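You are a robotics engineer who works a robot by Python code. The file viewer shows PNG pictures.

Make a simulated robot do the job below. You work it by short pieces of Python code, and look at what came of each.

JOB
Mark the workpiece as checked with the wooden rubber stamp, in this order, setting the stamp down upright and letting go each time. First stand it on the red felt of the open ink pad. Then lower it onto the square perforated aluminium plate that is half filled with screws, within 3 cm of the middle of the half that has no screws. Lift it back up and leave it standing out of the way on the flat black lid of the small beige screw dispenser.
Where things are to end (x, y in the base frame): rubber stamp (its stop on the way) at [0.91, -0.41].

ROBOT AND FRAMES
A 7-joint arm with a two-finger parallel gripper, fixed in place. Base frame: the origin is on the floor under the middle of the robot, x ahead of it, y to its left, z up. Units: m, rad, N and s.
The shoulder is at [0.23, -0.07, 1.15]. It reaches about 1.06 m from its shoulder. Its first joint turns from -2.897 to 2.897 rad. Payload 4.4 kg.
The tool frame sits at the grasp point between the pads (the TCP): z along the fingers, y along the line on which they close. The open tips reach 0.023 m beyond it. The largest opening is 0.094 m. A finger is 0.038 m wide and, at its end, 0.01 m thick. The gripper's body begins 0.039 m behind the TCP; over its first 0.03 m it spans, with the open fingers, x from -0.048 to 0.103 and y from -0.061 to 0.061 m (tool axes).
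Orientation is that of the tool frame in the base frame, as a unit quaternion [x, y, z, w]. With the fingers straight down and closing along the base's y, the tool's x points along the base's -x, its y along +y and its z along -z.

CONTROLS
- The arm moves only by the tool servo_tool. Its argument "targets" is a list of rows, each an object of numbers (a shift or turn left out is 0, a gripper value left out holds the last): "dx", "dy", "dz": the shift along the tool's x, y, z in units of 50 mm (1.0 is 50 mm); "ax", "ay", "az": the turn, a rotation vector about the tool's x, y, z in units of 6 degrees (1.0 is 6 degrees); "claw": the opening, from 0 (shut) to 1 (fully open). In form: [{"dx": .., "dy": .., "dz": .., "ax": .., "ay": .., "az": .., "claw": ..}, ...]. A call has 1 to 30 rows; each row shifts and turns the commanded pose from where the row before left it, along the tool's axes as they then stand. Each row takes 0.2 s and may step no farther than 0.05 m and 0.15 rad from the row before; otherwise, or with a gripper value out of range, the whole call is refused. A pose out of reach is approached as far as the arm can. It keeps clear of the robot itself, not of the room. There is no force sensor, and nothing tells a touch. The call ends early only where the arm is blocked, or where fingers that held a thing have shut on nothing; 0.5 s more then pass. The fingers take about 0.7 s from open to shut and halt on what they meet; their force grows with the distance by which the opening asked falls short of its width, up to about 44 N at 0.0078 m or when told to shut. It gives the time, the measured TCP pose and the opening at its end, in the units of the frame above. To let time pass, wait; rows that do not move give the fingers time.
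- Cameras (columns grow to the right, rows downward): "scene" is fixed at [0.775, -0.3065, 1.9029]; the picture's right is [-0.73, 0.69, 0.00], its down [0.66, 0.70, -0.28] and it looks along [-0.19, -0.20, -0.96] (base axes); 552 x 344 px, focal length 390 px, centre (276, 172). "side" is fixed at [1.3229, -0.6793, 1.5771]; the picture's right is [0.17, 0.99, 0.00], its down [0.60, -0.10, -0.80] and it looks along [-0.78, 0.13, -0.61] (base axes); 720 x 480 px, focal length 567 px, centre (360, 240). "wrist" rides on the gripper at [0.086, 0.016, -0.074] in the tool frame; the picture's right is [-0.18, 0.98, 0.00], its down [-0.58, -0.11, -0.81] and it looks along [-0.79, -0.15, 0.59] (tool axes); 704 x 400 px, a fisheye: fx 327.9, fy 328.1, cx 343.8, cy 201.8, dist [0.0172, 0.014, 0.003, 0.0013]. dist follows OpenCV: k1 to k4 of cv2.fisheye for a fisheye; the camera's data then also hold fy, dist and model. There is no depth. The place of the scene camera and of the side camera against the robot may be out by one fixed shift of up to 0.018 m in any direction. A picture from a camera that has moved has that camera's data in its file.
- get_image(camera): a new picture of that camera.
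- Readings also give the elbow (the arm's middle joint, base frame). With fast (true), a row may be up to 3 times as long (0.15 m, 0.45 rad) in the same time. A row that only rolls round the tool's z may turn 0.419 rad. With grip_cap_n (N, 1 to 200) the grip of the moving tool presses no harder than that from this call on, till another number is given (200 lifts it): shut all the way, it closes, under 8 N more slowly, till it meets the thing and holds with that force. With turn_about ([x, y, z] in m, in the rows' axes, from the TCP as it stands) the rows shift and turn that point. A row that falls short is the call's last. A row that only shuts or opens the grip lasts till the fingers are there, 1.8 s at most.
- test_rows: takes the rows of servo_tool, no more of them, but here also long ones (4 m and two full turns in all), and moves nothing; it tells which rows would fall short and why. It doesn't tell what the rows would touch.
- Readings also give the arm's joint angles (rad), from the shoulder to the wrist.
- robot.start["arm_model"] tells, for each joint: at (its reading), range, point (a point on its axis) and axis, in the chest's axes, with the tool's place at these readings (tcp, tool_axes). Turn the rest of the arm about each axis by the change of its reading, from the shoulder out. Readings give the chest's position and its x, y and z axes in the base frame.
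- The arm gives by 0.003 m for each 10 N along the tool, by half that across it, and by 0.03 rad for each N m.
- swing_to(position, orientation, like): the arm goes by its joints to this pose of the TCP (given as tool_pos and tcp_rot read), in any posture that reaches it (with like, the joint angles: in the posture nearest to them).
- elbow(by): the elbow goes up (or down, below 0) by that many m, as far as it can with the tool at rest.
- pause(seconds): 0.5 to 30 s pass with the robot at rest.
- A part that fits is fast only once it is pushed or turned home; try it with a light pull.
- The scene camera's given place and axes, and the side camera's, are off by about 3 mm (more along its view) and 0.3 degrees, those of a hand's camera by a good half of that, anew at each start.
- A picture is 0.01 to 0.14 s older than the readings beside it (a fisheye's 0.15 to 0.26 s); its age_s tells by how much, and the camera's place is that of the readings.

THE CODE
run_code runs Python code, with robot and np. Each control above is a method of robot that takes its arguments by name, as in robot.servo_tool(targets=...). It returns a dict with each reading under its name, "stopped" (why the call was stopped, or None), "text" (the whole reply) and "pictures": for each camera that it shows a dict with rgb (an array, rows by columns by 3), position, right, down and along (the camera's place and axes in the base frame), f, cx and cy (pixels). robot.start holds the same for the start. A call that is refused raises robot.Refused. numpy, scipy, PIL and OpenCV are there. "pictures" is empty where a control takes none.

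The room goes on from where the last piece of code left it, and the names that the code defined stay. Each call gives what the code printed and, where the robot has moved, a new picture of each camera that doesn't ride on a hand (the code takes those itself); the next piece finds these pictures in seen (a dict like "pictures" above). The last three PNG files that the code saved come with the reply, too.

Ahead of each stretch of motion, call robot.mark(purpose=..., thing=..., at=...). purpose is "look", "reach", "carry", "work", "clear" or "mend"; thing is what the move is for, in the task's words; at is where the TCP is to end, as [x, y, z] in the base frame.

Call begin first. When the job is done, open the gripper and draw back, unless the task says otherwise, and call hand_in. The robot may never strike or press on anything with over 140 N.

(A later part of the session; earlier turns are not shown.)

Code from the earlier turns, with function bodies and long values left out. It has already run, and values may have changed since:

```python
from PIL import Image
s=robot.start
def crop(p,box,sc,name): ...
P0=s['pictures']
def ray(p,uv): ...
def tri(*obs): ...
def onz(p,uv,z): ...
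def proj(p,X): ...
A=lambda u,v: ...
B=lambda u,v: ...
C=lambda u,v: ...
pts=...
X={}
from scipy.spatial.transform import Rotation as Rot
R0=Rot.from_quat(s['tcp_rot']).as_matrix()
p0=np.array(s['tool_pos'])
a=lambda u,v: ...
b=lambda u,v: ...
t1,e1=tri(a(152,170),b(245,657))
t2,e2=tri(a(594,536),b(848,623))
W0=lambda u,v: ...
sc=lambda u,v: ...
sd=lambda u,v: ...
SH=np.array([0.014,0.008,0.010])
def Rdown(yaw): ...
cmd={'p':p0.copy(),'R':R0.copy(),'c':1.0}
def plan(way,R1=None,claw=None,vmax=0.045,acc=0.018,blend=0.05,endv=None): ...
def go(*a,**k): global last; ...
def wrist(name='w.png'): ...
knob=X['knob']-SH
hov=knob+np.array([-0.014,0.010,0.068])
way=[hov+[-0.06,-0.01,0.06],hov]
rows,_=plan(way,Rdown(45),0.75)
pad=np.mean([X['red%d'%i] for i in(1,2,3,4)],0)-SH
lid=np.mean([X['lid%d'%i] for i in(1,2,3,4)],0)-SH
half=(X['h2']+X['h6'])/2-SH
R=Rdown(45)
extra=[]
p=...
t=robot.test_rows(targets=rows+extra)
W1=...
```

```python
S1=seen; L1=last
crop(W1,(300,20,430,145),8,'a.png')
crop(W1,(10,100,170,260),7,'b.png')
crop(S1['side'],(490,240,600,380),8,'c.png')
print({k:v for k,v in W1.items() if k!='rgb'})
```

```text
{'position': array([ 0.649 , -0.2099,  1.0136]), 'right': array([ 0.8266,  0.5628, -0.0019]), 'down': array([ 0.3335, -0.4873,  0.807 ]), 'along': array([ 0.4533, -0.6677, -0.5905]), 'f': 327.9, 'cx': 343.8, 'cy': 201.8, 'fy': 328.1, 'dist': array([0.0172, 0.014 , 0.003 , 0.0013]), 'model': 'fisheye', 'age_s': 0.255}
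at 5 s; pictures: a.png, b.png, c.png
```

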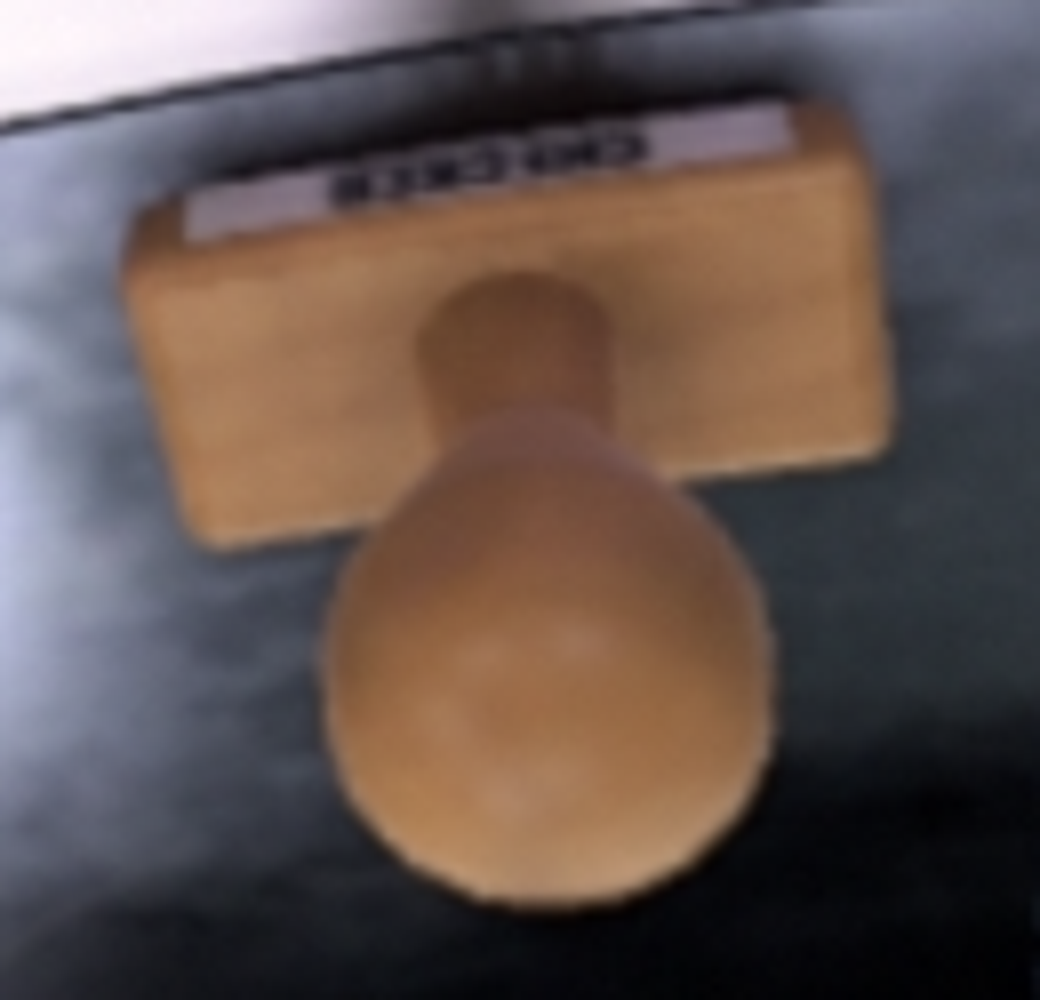

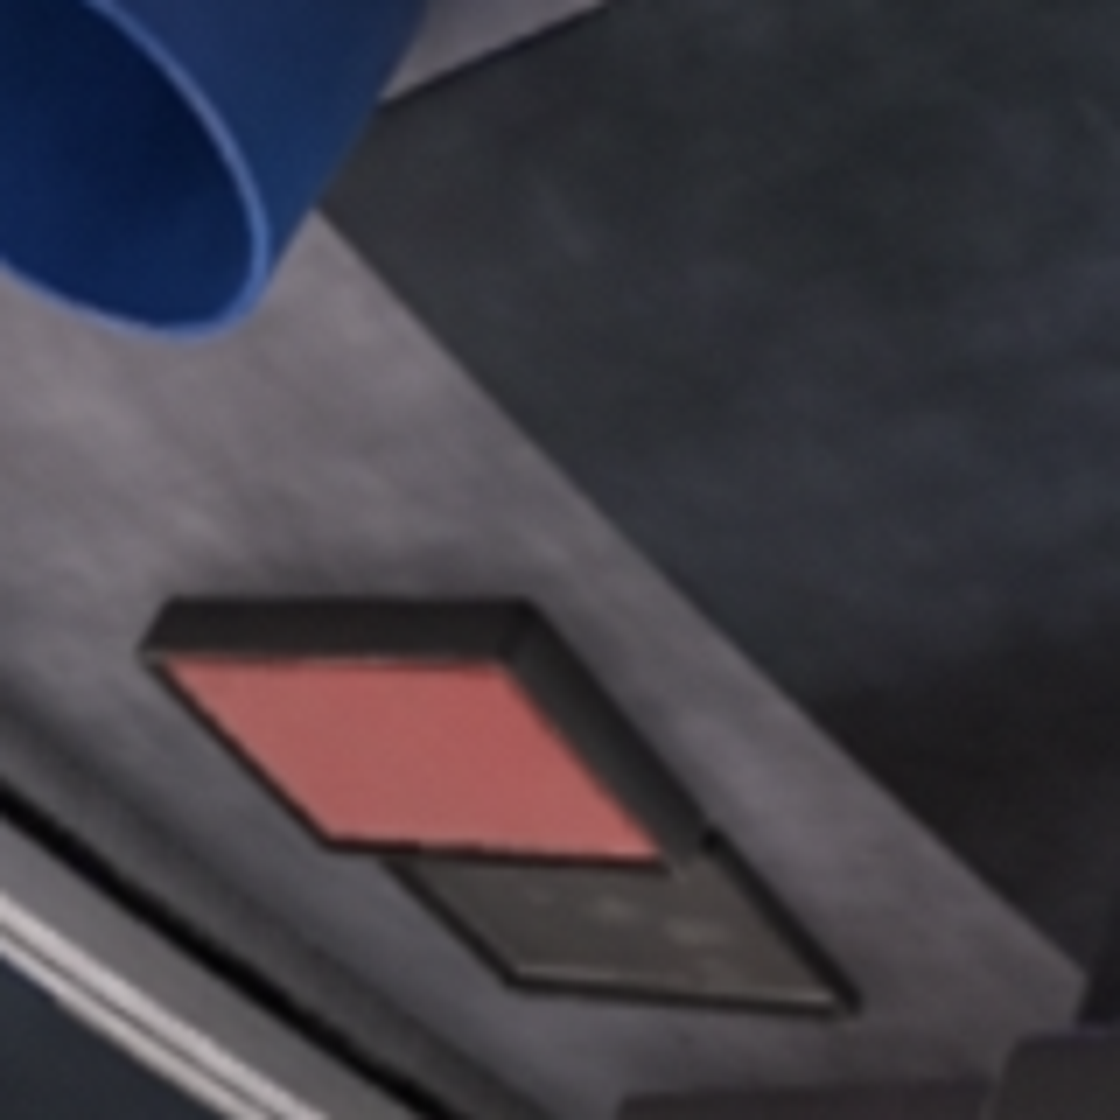

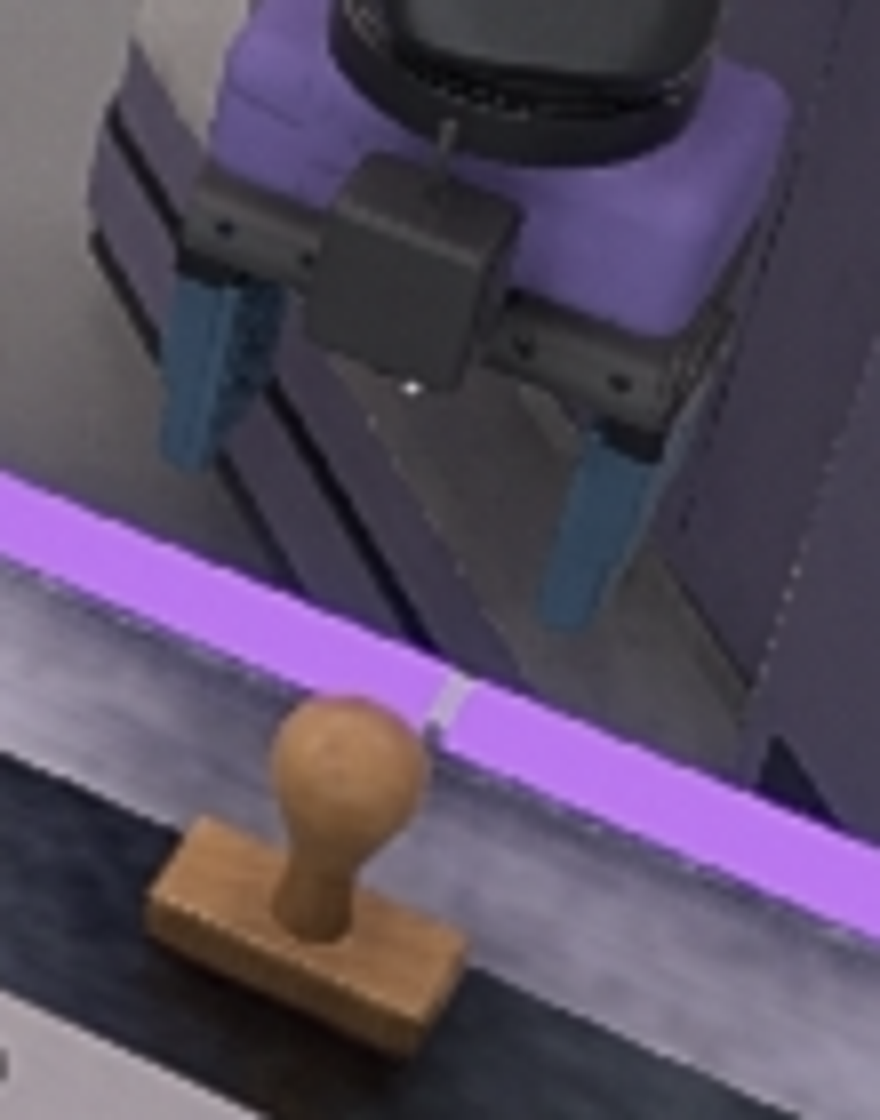

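```python
from scipy.optimize import least_squares
def kind(p):
    return 'wrist' if p.get('model')=='fisheye' else ('scene' if p['f']<400 else 'side')
obs={k:[o+(0.5,) for o in v] for k,v in pts.items()}
sa=lambda u,v:(P0['scene'],(275+u/20,260+v/20),0.4); sb=lambda u,v:(P0['side'],(500+u/14,320+v/14),0.5)
wa=lambda u,v:(W1,(300+u/8,20+v/8),0.8); wb=lambda u,v:(W1,(10+u/7,100+v/7),0.8)
obs['knob']=[sa(398,412),sb(470,228),wa(549,685)]
obs['st1']=[sa(262,173),sb(114,445),wa(198,556)]
obs['st2']=[sa(503,175),sb(216,303),wa(120,277)]
obs['st3']=[sa(497,666),sb(686,518),wa(872,160)]
obs['st4']=[sa(260,663),sb(596,672),wa(896,455)]
for k,uv in {'red1':(530,278),'red2':(571,241),'red3':(649,299),'red4':(605,331),'mat1':(750,249),'scr1':(717,396),'scr2':(665,440)}.items():
    obs[k].append((P0['wrist'],(uv[0]/2,uv[1]/2),0.8))
for k,uv in {'red1':(330,838),'red2':(155,657),'red3':(500,665),'red4':(668,862)}.items(): obs[k].append(wb(*uv))
sc_=lambda u,v:(S1['side'],(490+u/8,240+v/8))
tips=[(s,-1,a(152,170)),(s,-1,b(245,657)),(s,1,a(594,536)),(s,1,b(848,623)),(L1,-1,sc_(186,470)),(L1,1,sc_(562,630))]
flat={'plate':['pl_h1','pl_h2','pl_h3','h','h2','h3','h4','h5','h6','h7'],'red':['red1','red2','red3','red4'],'lid':['lid1','lid2','lid3','lid4'],'st':['st1','st2','st3','st4'],'mat':['mat1','mat2']}
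def fix(p,c):
    k=kind(p);i={'scene':3,'side':9,'wrist':15}[k]
    M=np.stack([p['right'],p['down'],p['along']],1)
    q=dict(p);q['position']=p['position']+M@c[i:i+3]-(c[:3] if k!='wrist' else 0)
    M2=M@Rot.from_rotvec(c[i+3:i+6]).as_matrix();q['right'],q['down'],q['along']=M2.T
    return q
def BA():
    global cal,Y
    keys=list(obs)
    sig=np.r_[[.012]*3,[.002,.002,.004],[.004]*3,[.002,.002,.004],[.004]*3,[.0012,.0012,.002],[.0025]*3,.003,.0015]
    def res(z,verbose=False):
        c=z[:23];Pn=dict(zip(keys,z[23:].reshape(-1,3)));r=[c/sig];cache={}
        def F(p):
            if id(p) not in cache:cache[id(p)]=fix(p,c)
            return cache[id(p)]
        for k in keys:
            for p,uv,sg in obs[k]:
                e=proj(F(p),Pn[k])[0]-uv;r.append(e/sg)
                if verbose and np.abs(e).max()>1.2:print('  res',k,kind(p),e)
        for rd,sy,(p,uv) in tips:
            q=np.array(rd['tool_pos'])+Rot.from_quat(rd['tcp_rot']).apply([-0.005+c[21],sy*(rd['gripper_width']/2+0.004+c[22]),0.023])
            e=proj(F(p),q)[0]-uv;r.append(e/0.6)
            if verbose:print('  tip',e)
        for g in flat.values():
            zz=np.array([Pn[k][2] for k in g]);r.append((zz-zz.mean())/0.0004)
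        return np.concatenate(r)
    z0=np.r_[SH,np.zeros(20),np.concatenate([tri(*[(fix(o[0],np.r_[SH,np.zeros(20)]),o[1]) for o in obs[k]])[0] for k in keys])]
    o=least_squares(res,z0,x_scale=0.002,loss='soft_l1',f_scale=2);res(o.x,True)
    cal=o.x[:23];Y=dict(zip(keys,o.x[23:].reshape(-1,3)))
    sd_=np.sqrt(np.diag(np.linalg.inv(o.jac.T@o.jac)))[23:].reshape(-1,3)
    print(cal,o.cost)
    return dict(zip(keys,sd_))
sd_=BA()
for k in Y:print(k,Y[k],sd_[k])
print('half',(Y['h2']+Y['h6'])/2)
w=fix(W1,cal)
print('knob diam',np.linalg.norm(Y['knob']-w['position'])*np.arccos(ray(w,wa(324,685)[1])[1]@ray(w,wa(775,685)[1])[1]))
```

```text
tip [0.1301 0.0379]
  tip [-0.3668  0.3557]
  tip [-0.3693 -0.5925]
  tip [-0.0212  0.2049]
  tip [0.7594 0.1262]
  tip [0.6205 0.165 ]
[ 0.0037  0.0102  0.009   0.0001 -0.0004  0.0007  0.0015  0.003  -0.0014
  0.      0.0003 -0.0004 -0.001   0.0017 -0.0008  0.0002 -0.0008 -0.0003
 -0.0028 -0.0003  0.0038 -0.0064  0.0012] 21.077429097397086
knob [ 0.7227 -0.2935  0.8663] [0.001  0.0012 0.0014]
st1 [ 0.7117 -0.3258  0.8211] [0.001  0.0012 0.0014]
st2 [ 0.6912 -0.3048  0.8213] [0.001  0.0012 0.0014]
st3 [ 0.734  -0.2616  0.8213] [0.0011 0.0012 0.0014]
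st4 [ 0.7548 -0.2822  0.8211] [0.001  0.0013 0.0014]
pl_h1 [ 0.7565 -0.4404  0.8926] [0.0013 0.0012 0.0017]
pl_h2 [ 0.8755 -0.5589  0.8926] [0.0011 0.0013 0.0017]
pl_h3 [ 0.8692 -0.327   0.8926] [0.0012 0.0015 0.0017]
h [ 0.8365 -0.3746  0.8927] [0.0012 0.0014 0.0017]
h2 [ 0.8677 -0.3434  0.8926] [0.0012 0.0014 0.0017]
h3 [ 0.8692 -0.4071  0.8927] [0.0011 0.0014 0.0017]
h4 [ 0.9003 -0.3754  0.8926] [0.0011 0.0014 0.0017]
h5 [ 0.9077 -0.4456  0.8927] [0.0011 0.0014 0.0017]
h6 [ 0.9402 -0.4778  0.8927] [0.0011 0.0014 0.0017]
h7 [ 0.9386 -0.4139  0.8926] [0.0011 0.0015 0.0017]
red1 [ 0.471  -0.7124  0.8137] [0.0015 0.001  0.0014]
red2 [ 0.4374 -0.66    0.8135] [0.0015 0.001  0.0014]
red3 [ 0.5228 -0.6074  0.8136] [0.0014 0.001  0.0014]
red4 [ 0.5566 -0.6604  0.8137] [0.0013 0.001  0.0014]
lid1 [ 0.6626 -0.9161  0.9508] [0.0016 0.0013 0.0018]
lid2 [ 0.5578 -0.8117  0.9508] [0.0017 0.0011 0.0017]
lid3 [ 0.6202 -0.75    0.9507] [0.0016 0.0011 0.0017]
lid4 [ 0.7242 -0.8537  0.9508] [0.0015 0.0012 0.0018]
mat1 [ 0.4834 -0.5031  0.8044] [0.0016 0.0011 0.0016]
mat2 [ 0.7876 -0.8069  0.8044] [0.0013 0.0013 0.0017]
scr1 [ 0.6927 -0.5661  0.8102] [0.0014 0.0011 0.0019]
scr2 [ 0.7768 -0.6463  0.8091] [0.0014 0.0011 0.0021]
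half [ 0.9039 -0.4106  0.8926]
knob diam 0.03125380987854293
at 5 s; pictures: none, as the robot has not moved
```

```python
g0=np.array([0.7232,-0.2940,0.8663])
robot.mark(purpose='reach',thing='wooden rubber stamp',at=g0.tolist())
go([g0+[0,0,0.035],g0],acc=0.012,blend=0.03)
def grip(c,**k):
    global last
    last=robot.servo_tool(targets=[{'claw':c}],**k);cmd['c']=c;print(last['stopped'],last['tool_pos'],last['tcp_rot'],last['gripper_width']);return last
if last['stopped'] is None and np.linalg.norm(np.array(last['tool_pos'])-g0)<0.003:
    W2=wrist('a.png')
    L3=grip(0,grip_cap_n=25)
    W3=wrist()
    print(proj(fix(W3,cal),Y['knob'])*2)
```

```text
6 rows; stopped: None
t: 6.1
tool_pos: [0.7203, -0.294, 0.8662]
tcp_rot: [0.383, 0.924, -0.001, 0.0]
gripper_width: 0.0696
joint angles: [0.447, 0.846, 0.024, 1.998, -0.066, 0.297, 0.419]
elbow: [0.5712, -0.2294, 1.4272]
joints allow a turn about the tool's z of: [3.665, -4.363]
chest position: [0.2319, -0.0007, 1.1496]
chest axes: [[1.0, 0.0, -0.0015], [0.0, 1.0, 0.0007], [0.0015, -0.0007, 1.0]]
err [-0.0029  0.     -0.0001] [ 0.1058 -0.0438  0.0282]
None [0.7217, -0.2941, 0.8661] [0.383, 0.924, -0.001, -0.001] 0.0
[[703.274 370.414]]
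at 9 s; pictures: scene, side, a.png, w.png
```

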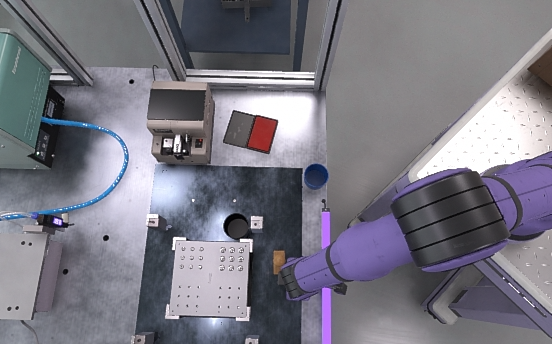

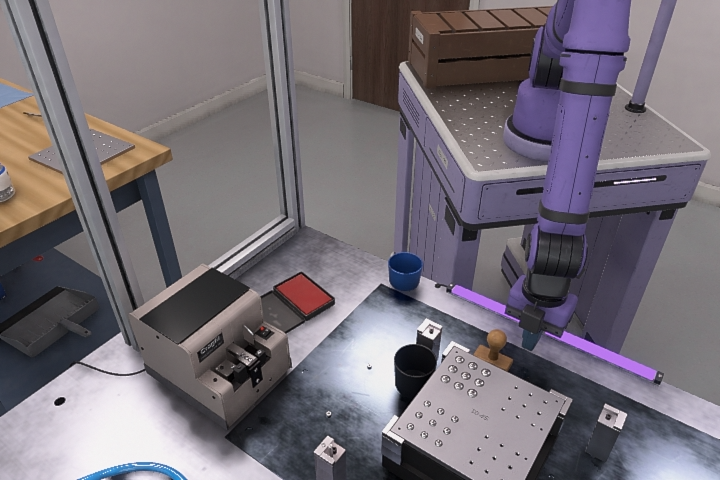

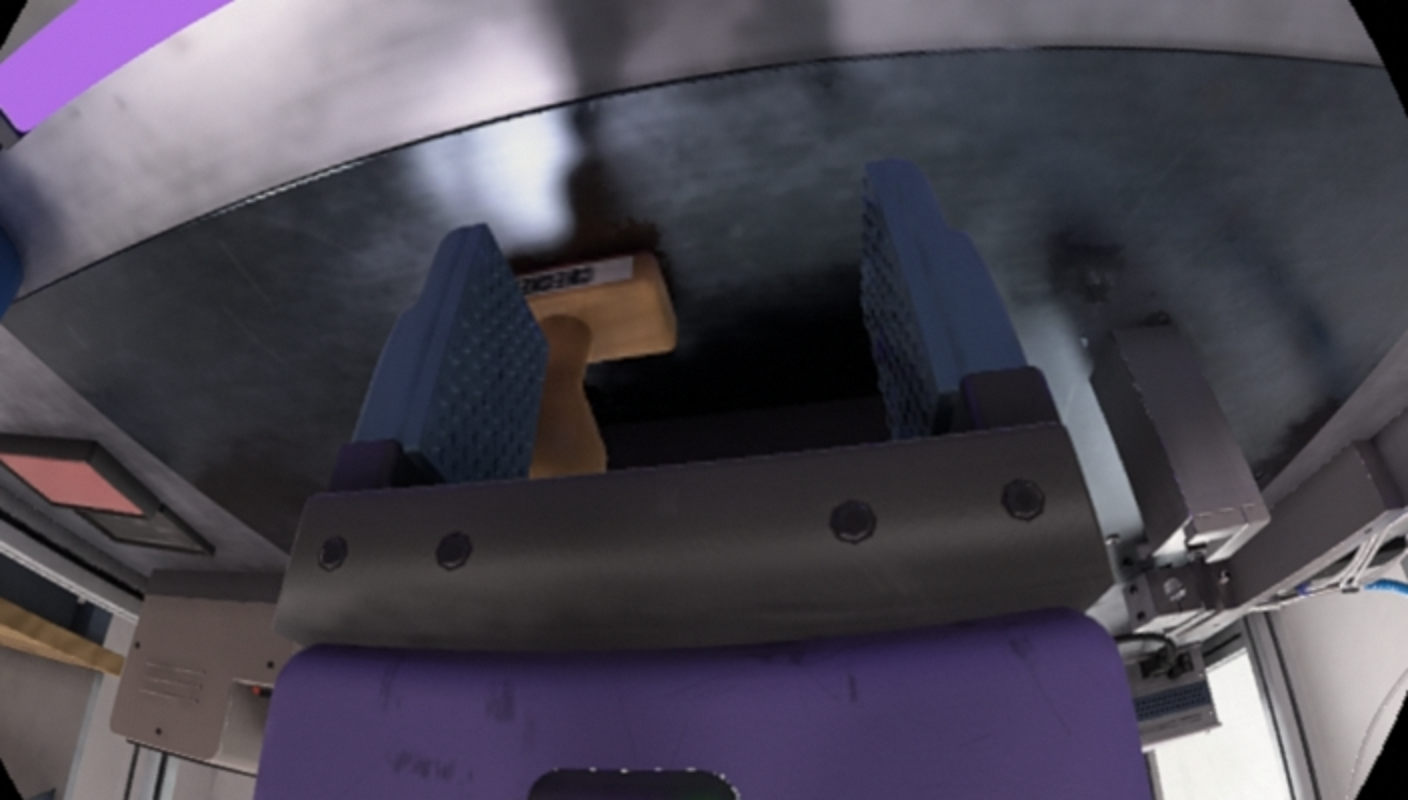

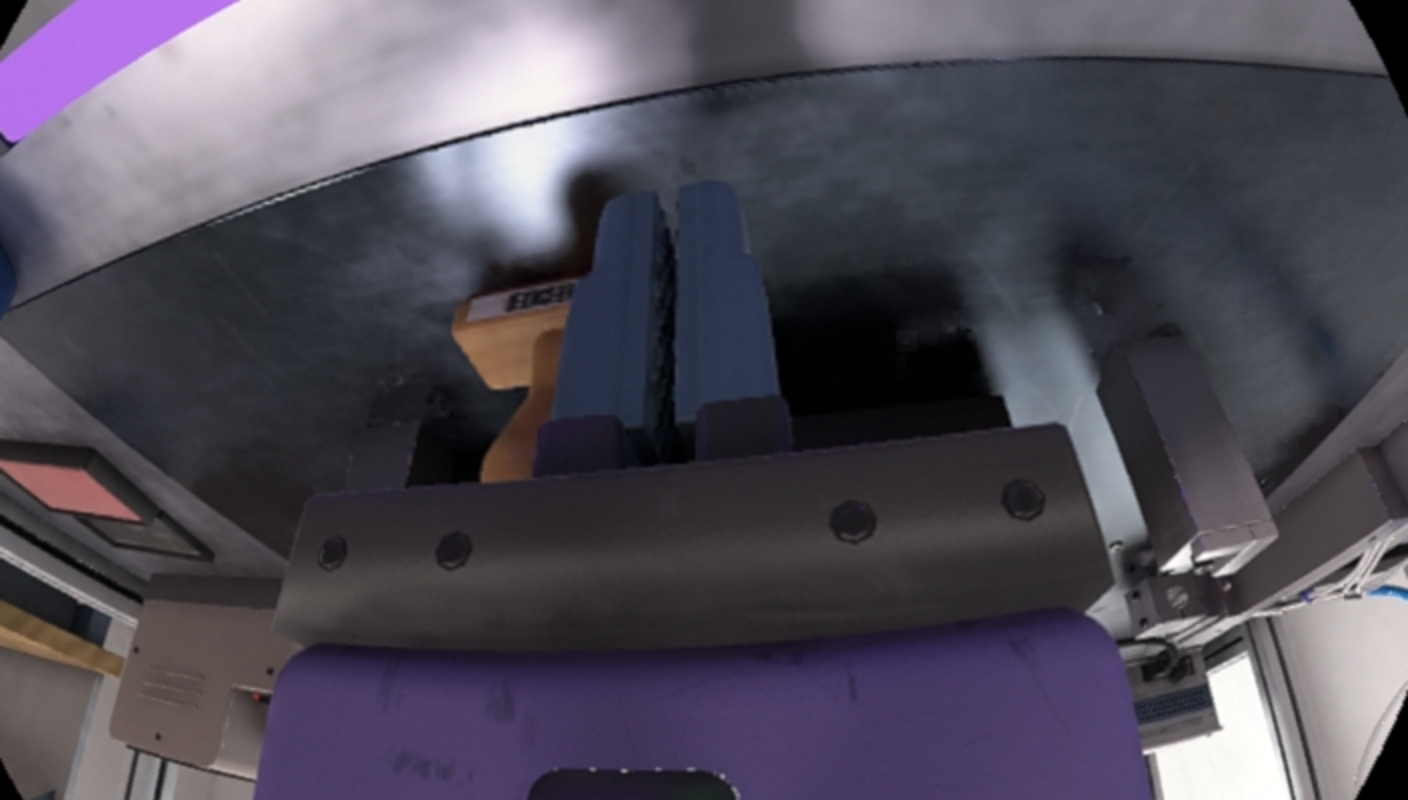

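```python
S2={k:robot.get_image(camera=k)['pictures'][k] for k in('scene','side')}
W4=robot.get_image(camera='wrist')['pictures']['wrist']
crop(S2['scene'],(255,240,305,290),16,'a.png')
crop(S2['side'],(465,315,545,385),12,'b.png')
crop(W4,(200,110,330,250),7,'c.png')
```

```text
at 9 s; pictures: a.png, b.png, c.png
```

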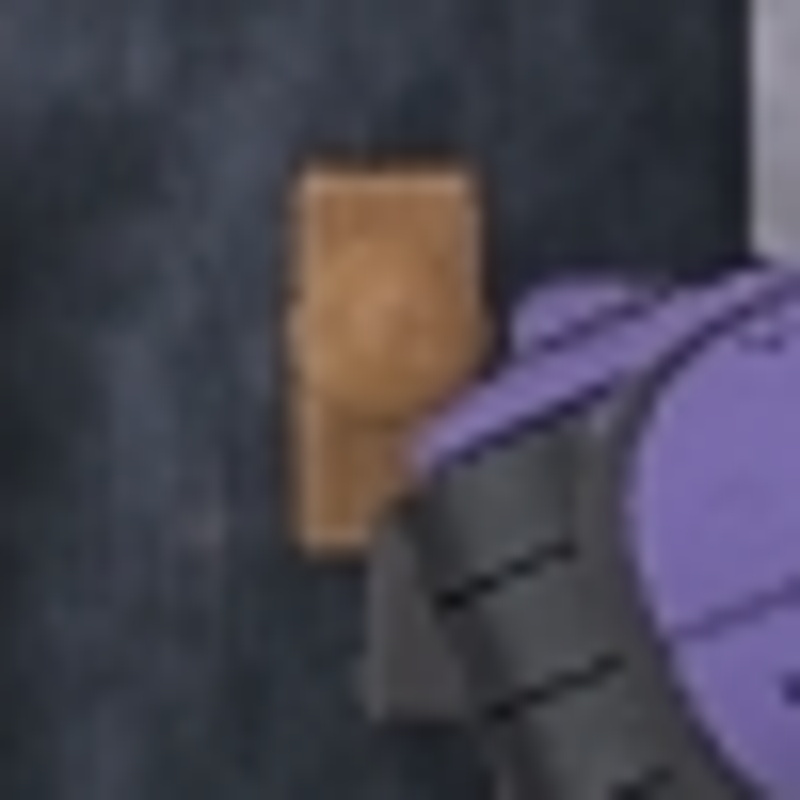

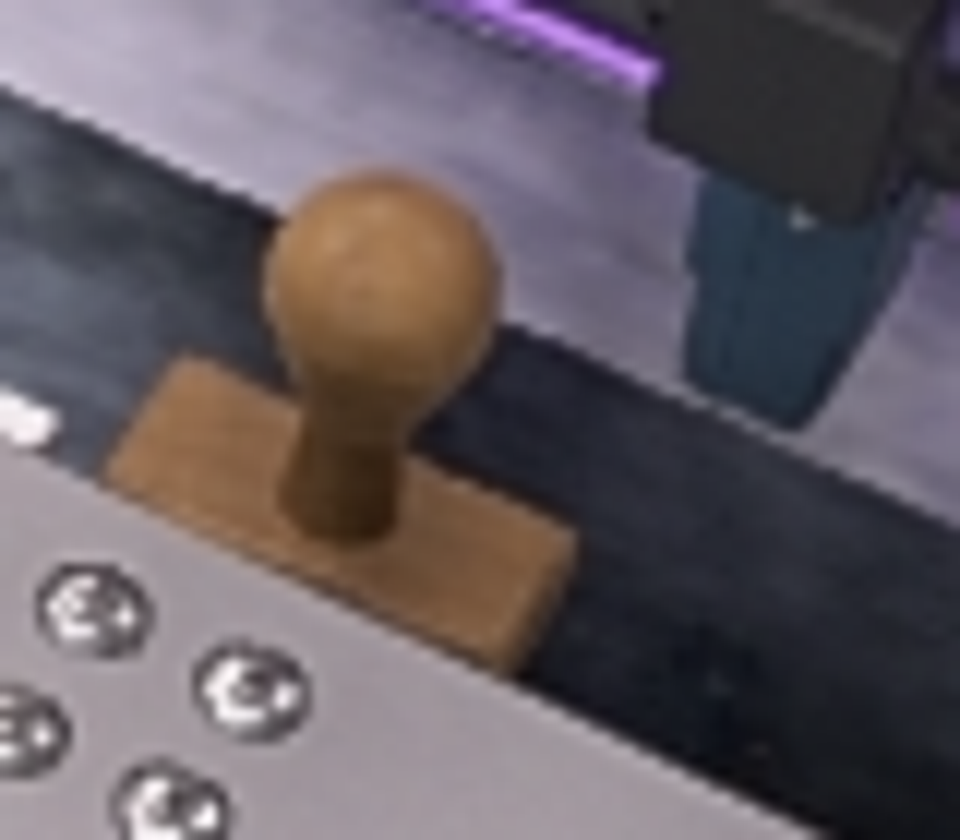

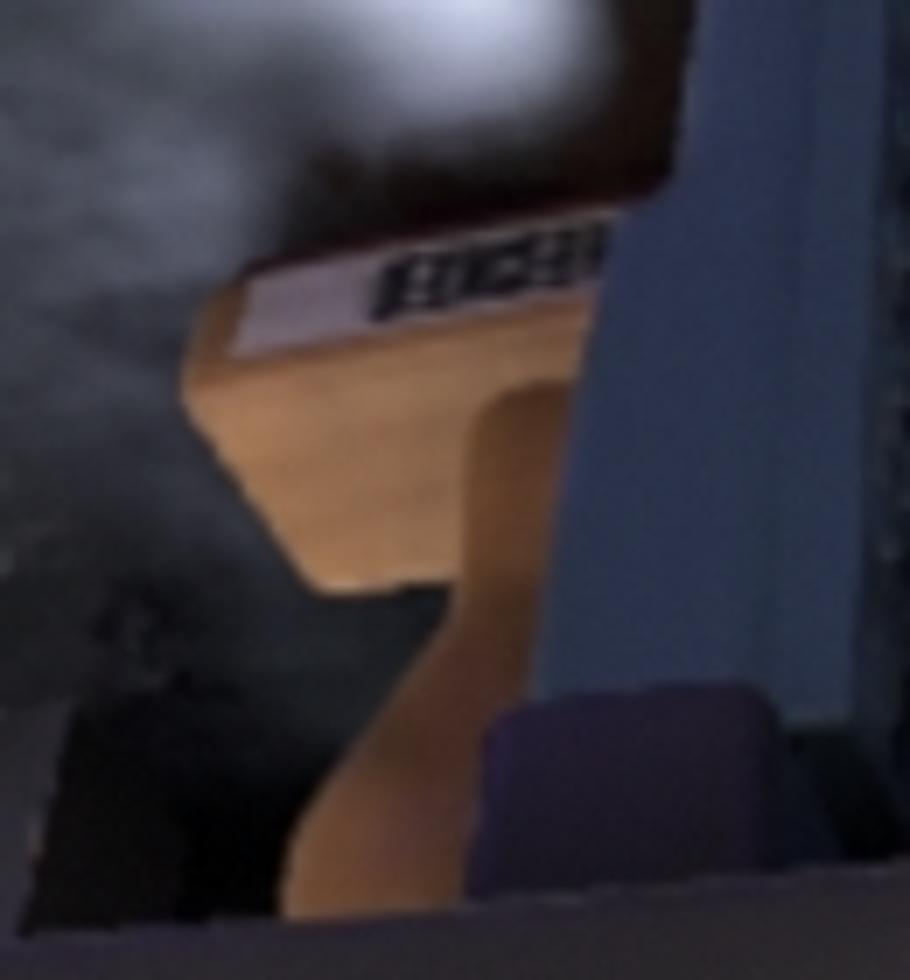

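```python
F=lambda p:fix(p,cal)
a2=lambda u,v:(F(S2['scene']),(255+u/16,240+v/16)); b2=lambda u,v:(F(S2['side']),(465+u/12,315+v/12)); c2=lambda u,v:(F(W4),(200+u/7,110+v/7))
k2,e=tri(a2(388,326),b2(383,288));print(k2,e)
print(tri(a2(297,170),b2(100,474),c2(312,595)))
print(tri(a2(480,170),b2(186,350),c2(180,397)))
print(onz(*b2(582,533),0.8212),onz(*a2(297,553),0.8212))
uv=lambda q:np.array([q[0]+q[1],q[0]-q[1]])/2**.5
print('knob',uv(k2),'tcp',uv(g0),'bracket',uv(onz(F(P0['scene']),A(492,768)[1],0.893)),'plate edge',uv(onz(F(P0['scene']),A(475,850)[1],0.893)),'post',uv(onz(F(P0['scene']),A(532,675)[1],0.893)))
print('rel tool',cmd['R'].T@(k2-g0))
```

```text
[ 0.7175 -0.3563  0.8656] [np.float64(0.0007894567151064115), np.float64(0.0007894567151064385)]
(array([ 0.7073, -0.3871,  0.8194]), [np.float64(0.0012387257867510877), np.float64(0.0012726057252648857), np.float64(0.0011013847047972277)])
(array([ 0.6867, -0.3665,  0.8201]), [np.float64(0.0011089913776262219), np.float64(0.0007924229069608959), np.float64(0.0018479065840844636)])
[ 0.729  -0.3233  0.8212] [ 0.7511 -0.3423  0.8212]
knob [0.2554 0.7593] tcp [0.3035 0.7193] bracket [0.2377 0.8265] plate edge [0.2881 0.8347] post [0.1784 0.8035]
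rel tool [-0.04   -0.0481  0.0007]
at 9 s; pictures: none, as the robot has not moved
```

```python
g1=np.array([0.7188,-0.3558,0.8663])
def run(rows,new):
    global last
    last=robot.servo_tool(targets=rows);cmd.update(new)
    print(len(rows),'rows; stopped:',last['stopped'],last['tool_pos'],last['gripper_width'],last['joint angles'],last['elbow'])
    print('err',np.array(last['tool_pos'])-cmd['p'],np.degrees(Rot.from_matrix(cmd['R'].T@Rot.from_quat(last['tcp_rot']).as_matrix()).as_rotvec()))
    return last
rows,new=plan([g0+[0,0,0.066],g1+[0,0,0.066],g1],claw=0.75,vmax=0.02,acc=0.012,blend=0.028)
n=len(rows)
for i,r in enumerate(rows): r['claw']=float(0.75*np.clip(i/(n*0.42),0,1))
robot.mark(purpose='mend',thing='wooden rubber stamp',at=g1.tolist())
run(rows,new)
W5=wrist();print(proj(F(W5),k2)*2)
```

```text
11 rows; stopped: None [0.7167, -0.3553, 0.867] 0.07 [0.565, 0.869, 0.045, 1.925, -0.108, 0.353, 0.353] [0.5551, -0.2721, 1.4199]
err [-0.0021  0.0005  0.0007] [0.2374 0.2737 0.0282]
[[688.7132 363.0234]]
at 12 s; pictures: scene, side, w.png
```

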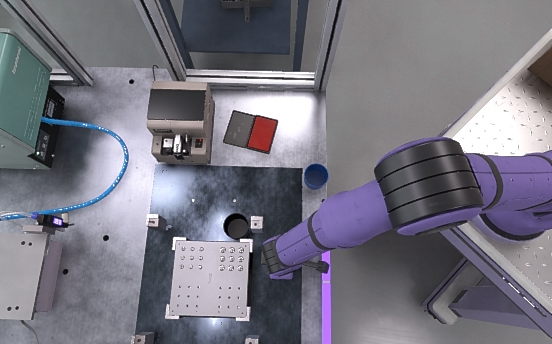

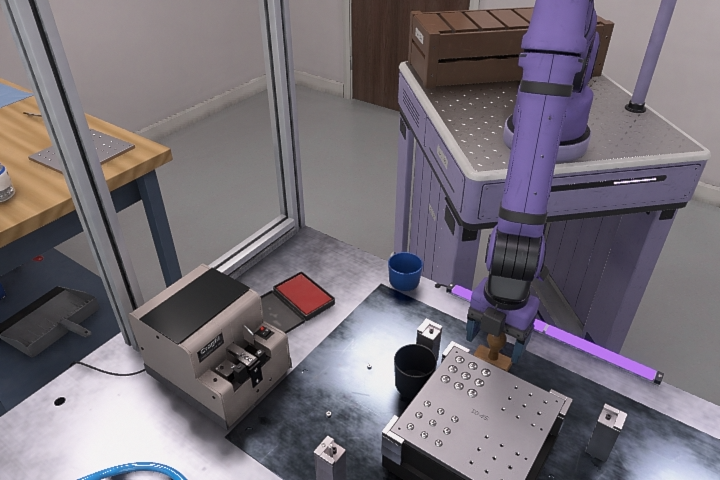

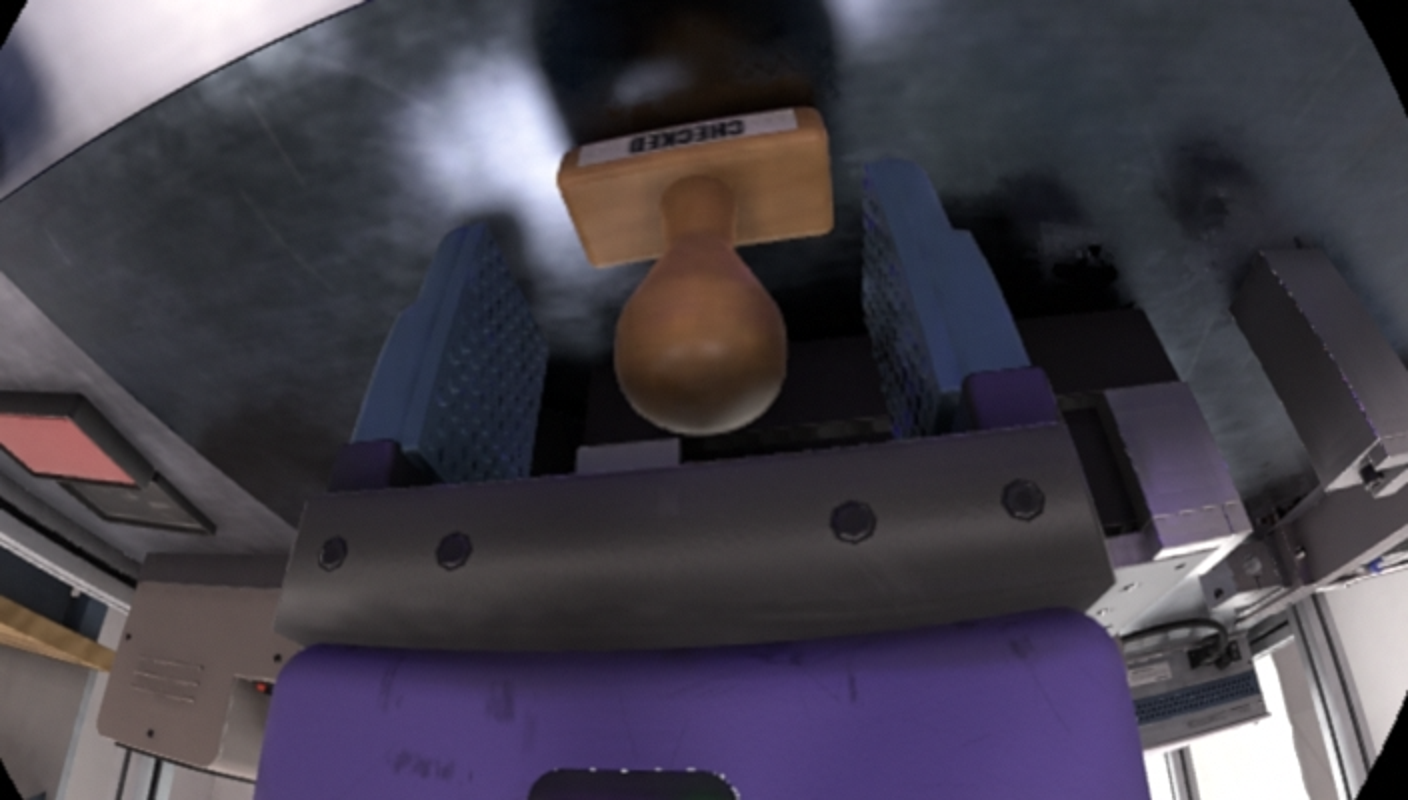

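```python
robot.mark(purpose='reach',thing='wooden rubber stamp',at=g1.tolist())
L6=grip(0,grip_cap_n=25)
W6=wrist()
```

```text
None [0.717, -0.3548, 0.8673] [0.383, 0.924, -0.003, -0.002] 0.03
at 14 s; pictures: scene, side, w.png
```

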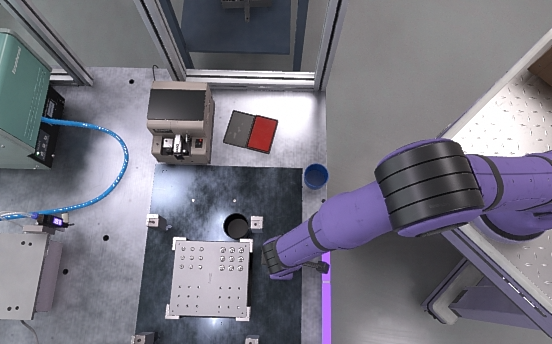

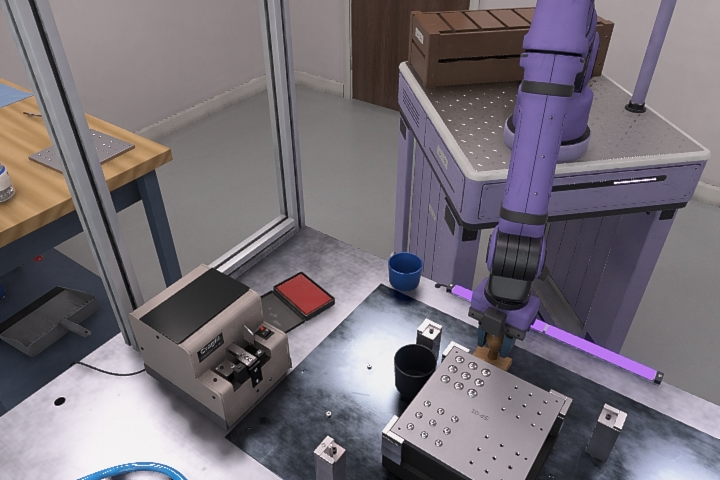

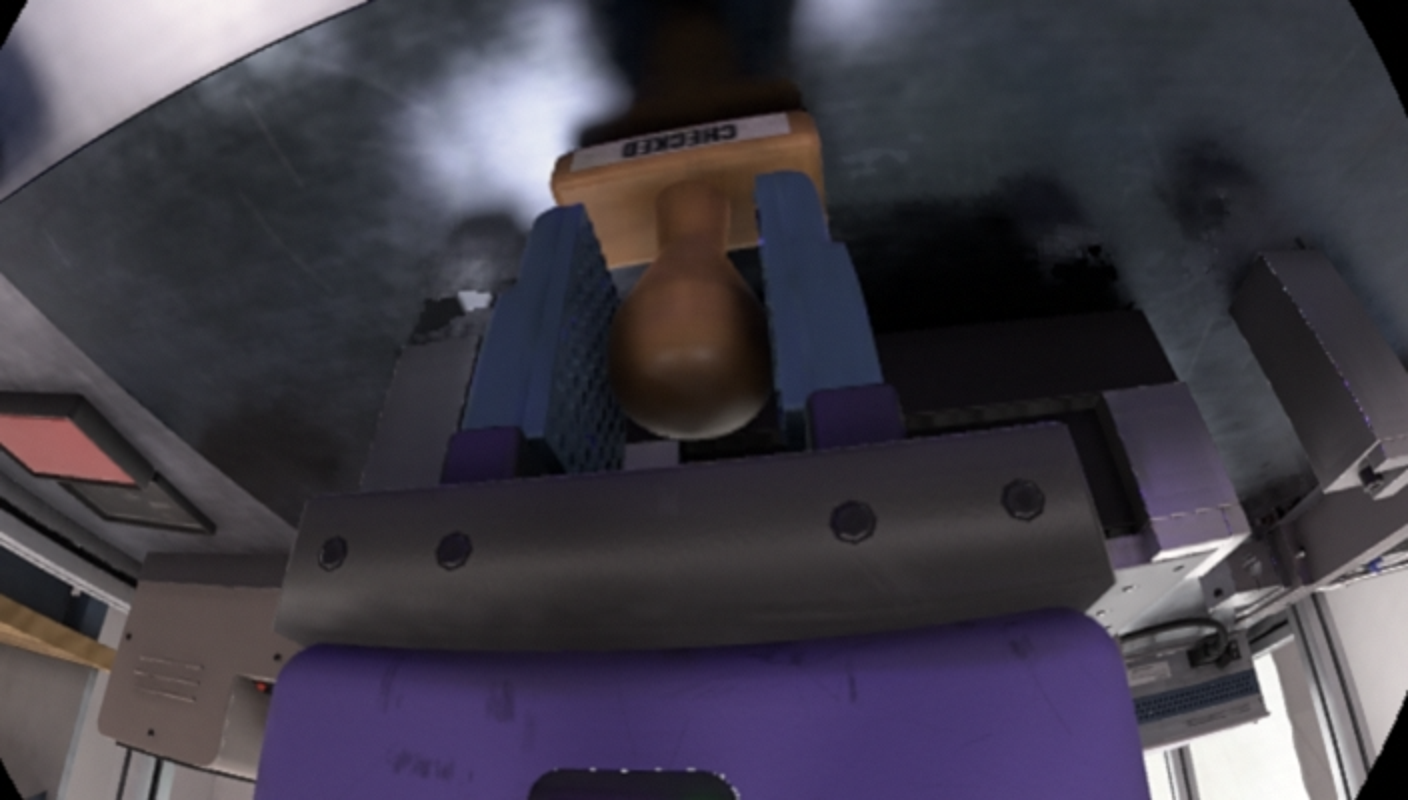

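```python
H=0.0633
pad=np.mean([Y['red%d'%i] for i in(1,2,3,4)],0)
tp=pad+[0,0,H]
robot.mark(purpose='carry',thing='wooden rubber stamp',at=tp.tolist())
run(*plan([g1+[0,0,0.135],tp+[0,0,0.115],tp+[0,0,0.028]],Rdown(32),blend=0.06,acc=0.014))
L7=last;W7=wrist()
print(proj(F(W7),np.array([Y['red%d'%i] for i in(1,2,3,4)]))*2)
S7=robot.get_image(camera='side')['pictures']['side'];crop(S7,(250,200,360,340),8,'a.png')
```

```text
16 rows; stopped: None [0.4957, -0.661, 0.9062] 0.03 [1.168, 0.892, 0.028, 1.686, -0.052, 0.562, -0.096] [0.3847, -0.4277, 1.4078]
err [-0.0012 -0.0009  0.0013] [ 0.4118  0.0338 -0.1023]
[[556.9636 225.6262]
 [484.2806  51.87  ]
 [869.9686 -12.3807]
 [875.3482 185.5168]]
at 18 s; pictures: scene, side, w.png, a.png
```

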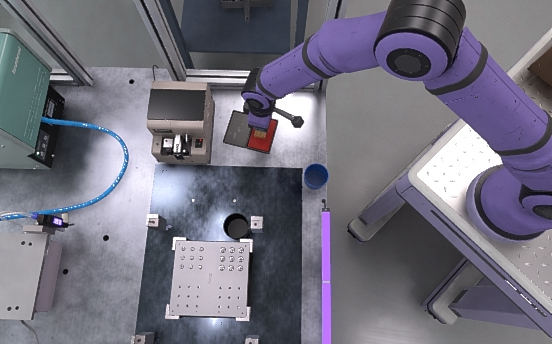

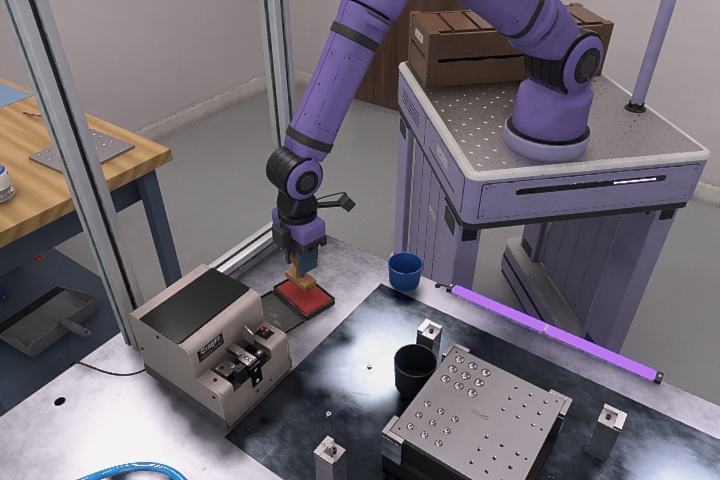

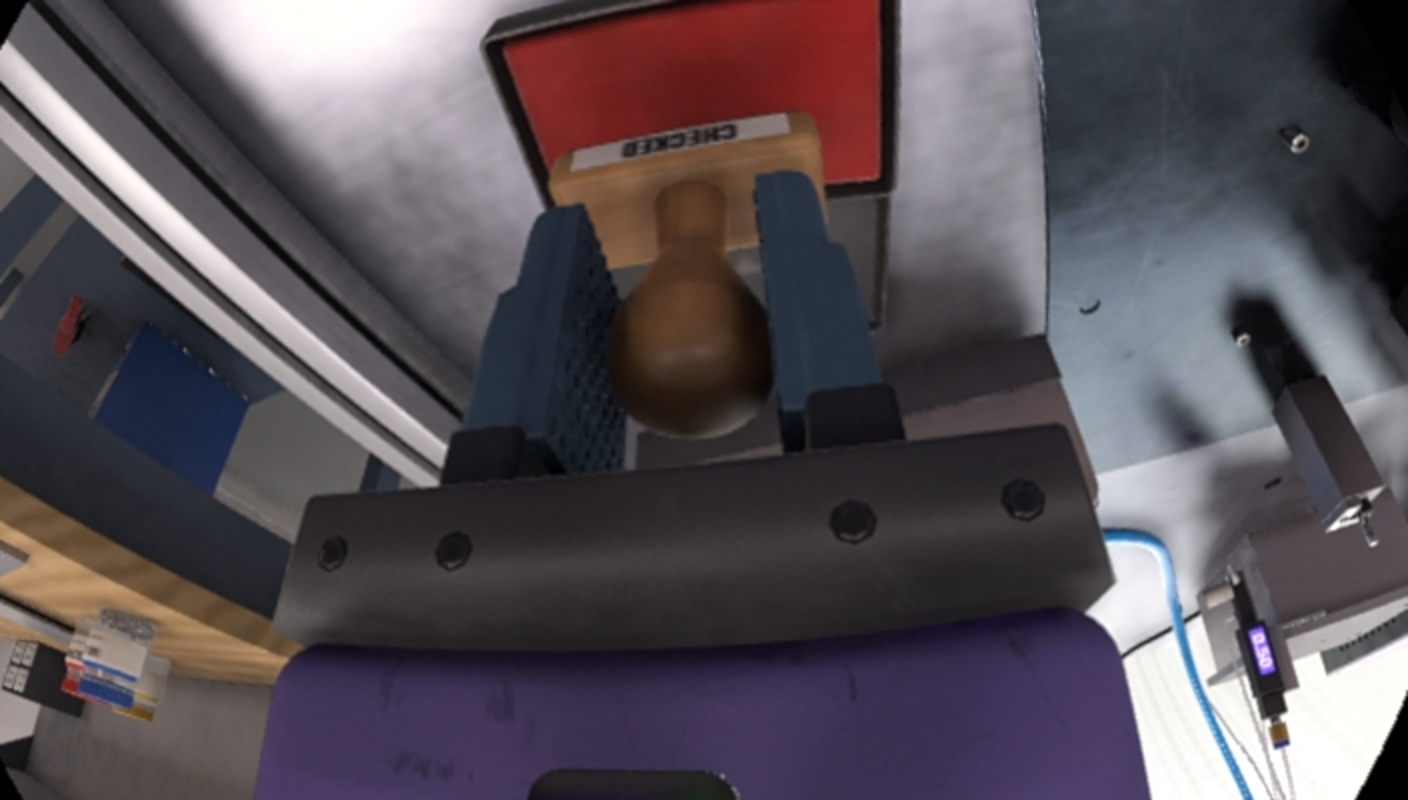

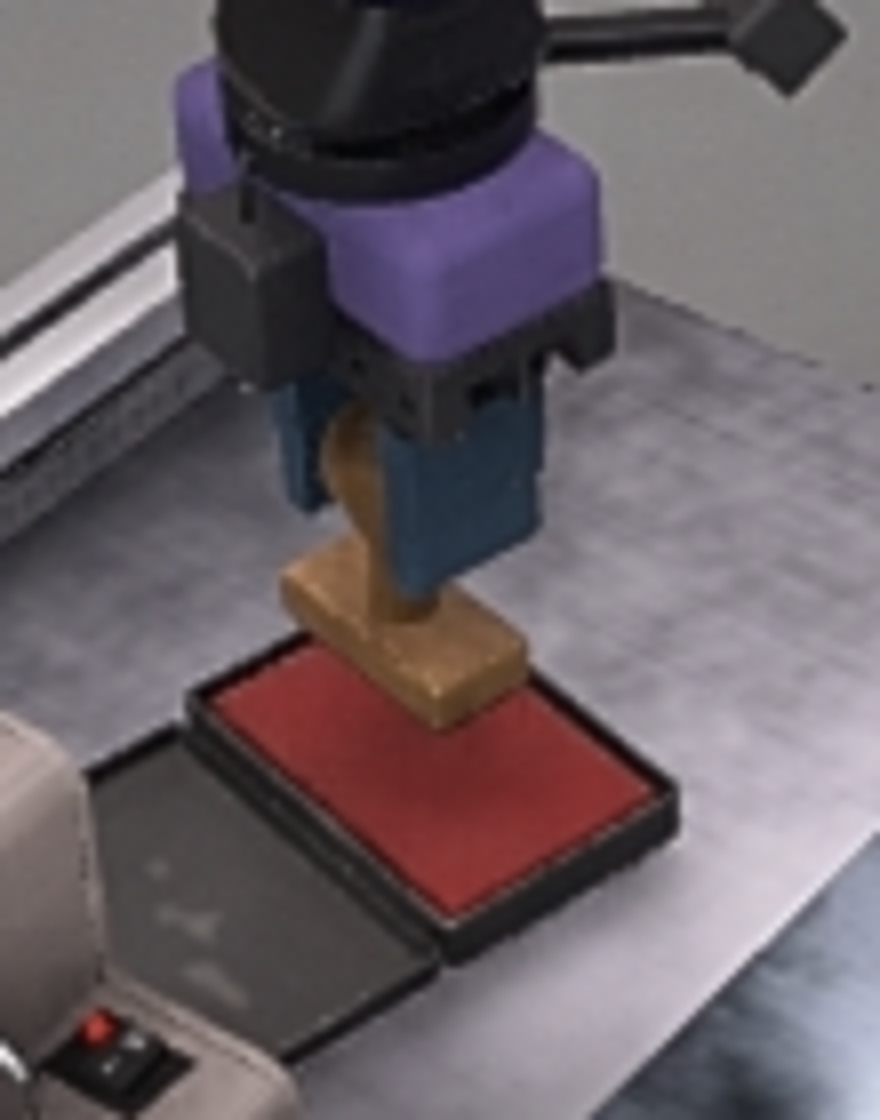

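```python
w7=lambda u,v:(W7,(u/2,v/2),0.8)
obs['red2'].append(w7(502,48));obs['red4'].append(w7(880,181));obs['scr1'].append(w7(1298,142));obs['scr2'].append(w7(1243,339))
sd_=BA()
for k in ['knob','st1','red1','red2','red3','red4','mat1','mat2','scr1','scr2','lid1','h']:print(k,Y[k],sd_[k])
pad=np.mean([Y['red%d'%i] for i in(1,2,3,4)],0);print(pad)
for z in(0.809,0.8136):
    q2=onz(F(W7),(251,24),z);q4=onz(F(W7),(440,90.5),z);print(z,q2,q4,(q2+q4)/2,np.linalg.norm(q2-q4))
```

```text
res red2 wrist [0.1548 2.2213]
  res red2 wrist [1.6673 0.085 ]
  res red2 wrist [-1.2672  0.0229]
  tip [ 0.2367 -0.1648]
  tip [-0.311   0.0098]
  tip [-0.1898 -0.7534]
  tip [ 0.0194 -0.1191]
  tip [0.5764 0.4387]
  tip [0.4566 0.4231]
[ 0.0036  0.0115  0.0132 -0.     -0.0005  0.0005  0.001   0.0029 -0.001
  0.0002  0.0004  0.0001  0.0011  0.0028 -0.0004 -0.0005  0.0004  0.0004
 -0.0021  0.0017  0.0047 -0.0096  0.001 ] 29.647922653525697
knob [ 0.7235 -0.295   0.8661] [0.0009 0.001  0.0014]
st1 [ 0.7125 -0.3271  0.8209] [0.0009 0.0011 0.0014]
red1 [ 0.4725 -0.7119  0.8139] [0.0011 0.001  0.0012]
red2 [ 0.4412 -0.6591  0.8138] [0.0009 0.0008 0.0012]
red3 [ 0.5241 -0.6073  0.8138] [0.0011 0.001  0.0012]
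red4 [ 0.5576 -0.6599  0.8138] [0.0008 0.0009 0.0012]
mat1 [ 0.4849 -0.5032  0.8043] [0.0013 0.001  0.0015]
mat2 [ 0.7881 -0.8062  0.8043] [0.0013 0.0012 0.0016]
scr1 [ 0.6927 -0.5663  0.8088] [0.001  0.001  0.0013]
scr2 [ 0.7775 -0.6461  0.809 ] [0.001  0.001  0.0014]
lid1 [ 0.6633 -0.9151  0.9498] [0.0015 0.0012 0.0016]
h [ 0.8368 -0.3756  0.8916] [0.0011 0.0013 0.0017]
[ 0.4988 -0.6596  0.8138]
0.809 [ 0.4413 -0.6613  0.809 ] [ 0.5602 -0.6622  0.809 ] [ 0.5007 -0.6617  0.809 ] 0.11891040445246749
0.8136 [ 0.4419 -0.659   0.8136] [ 0.5575 -0.6599  0.8136] [ 0.4997 -0.6595  0.8136] 0.11568150504015515
at 18 s; pictures: none, as the robot has not moved
```

```python
tp=np.array([0.5000,-0.6595,0.8735])
robot.mark(purpose='carry',thing='wooden rubber stamp',at=tp.tolist())
run(*plan([tp],acc=0.010,endv=0.003,vmax=0.012))
L8=last;W8=wrist()
S8=robot.get_image(camera='side')['pictures']['side'];crop(S8,(260,240,350,340),10,'a.png')
```

```text
6 rows; stopped: None [0.4992, -0.6591, 0.8767] 0.03 [1.159, 0.939, 0.024, 1.674, -0.051, 0.525, -0.093] [0.391, -0.437, 1.3918]
err [-0.0008  0.0004  0.0032] [ 0.4565 -0.122  -0.1023]
at 19 s; pictures: scene, side, w.png, a.png
```

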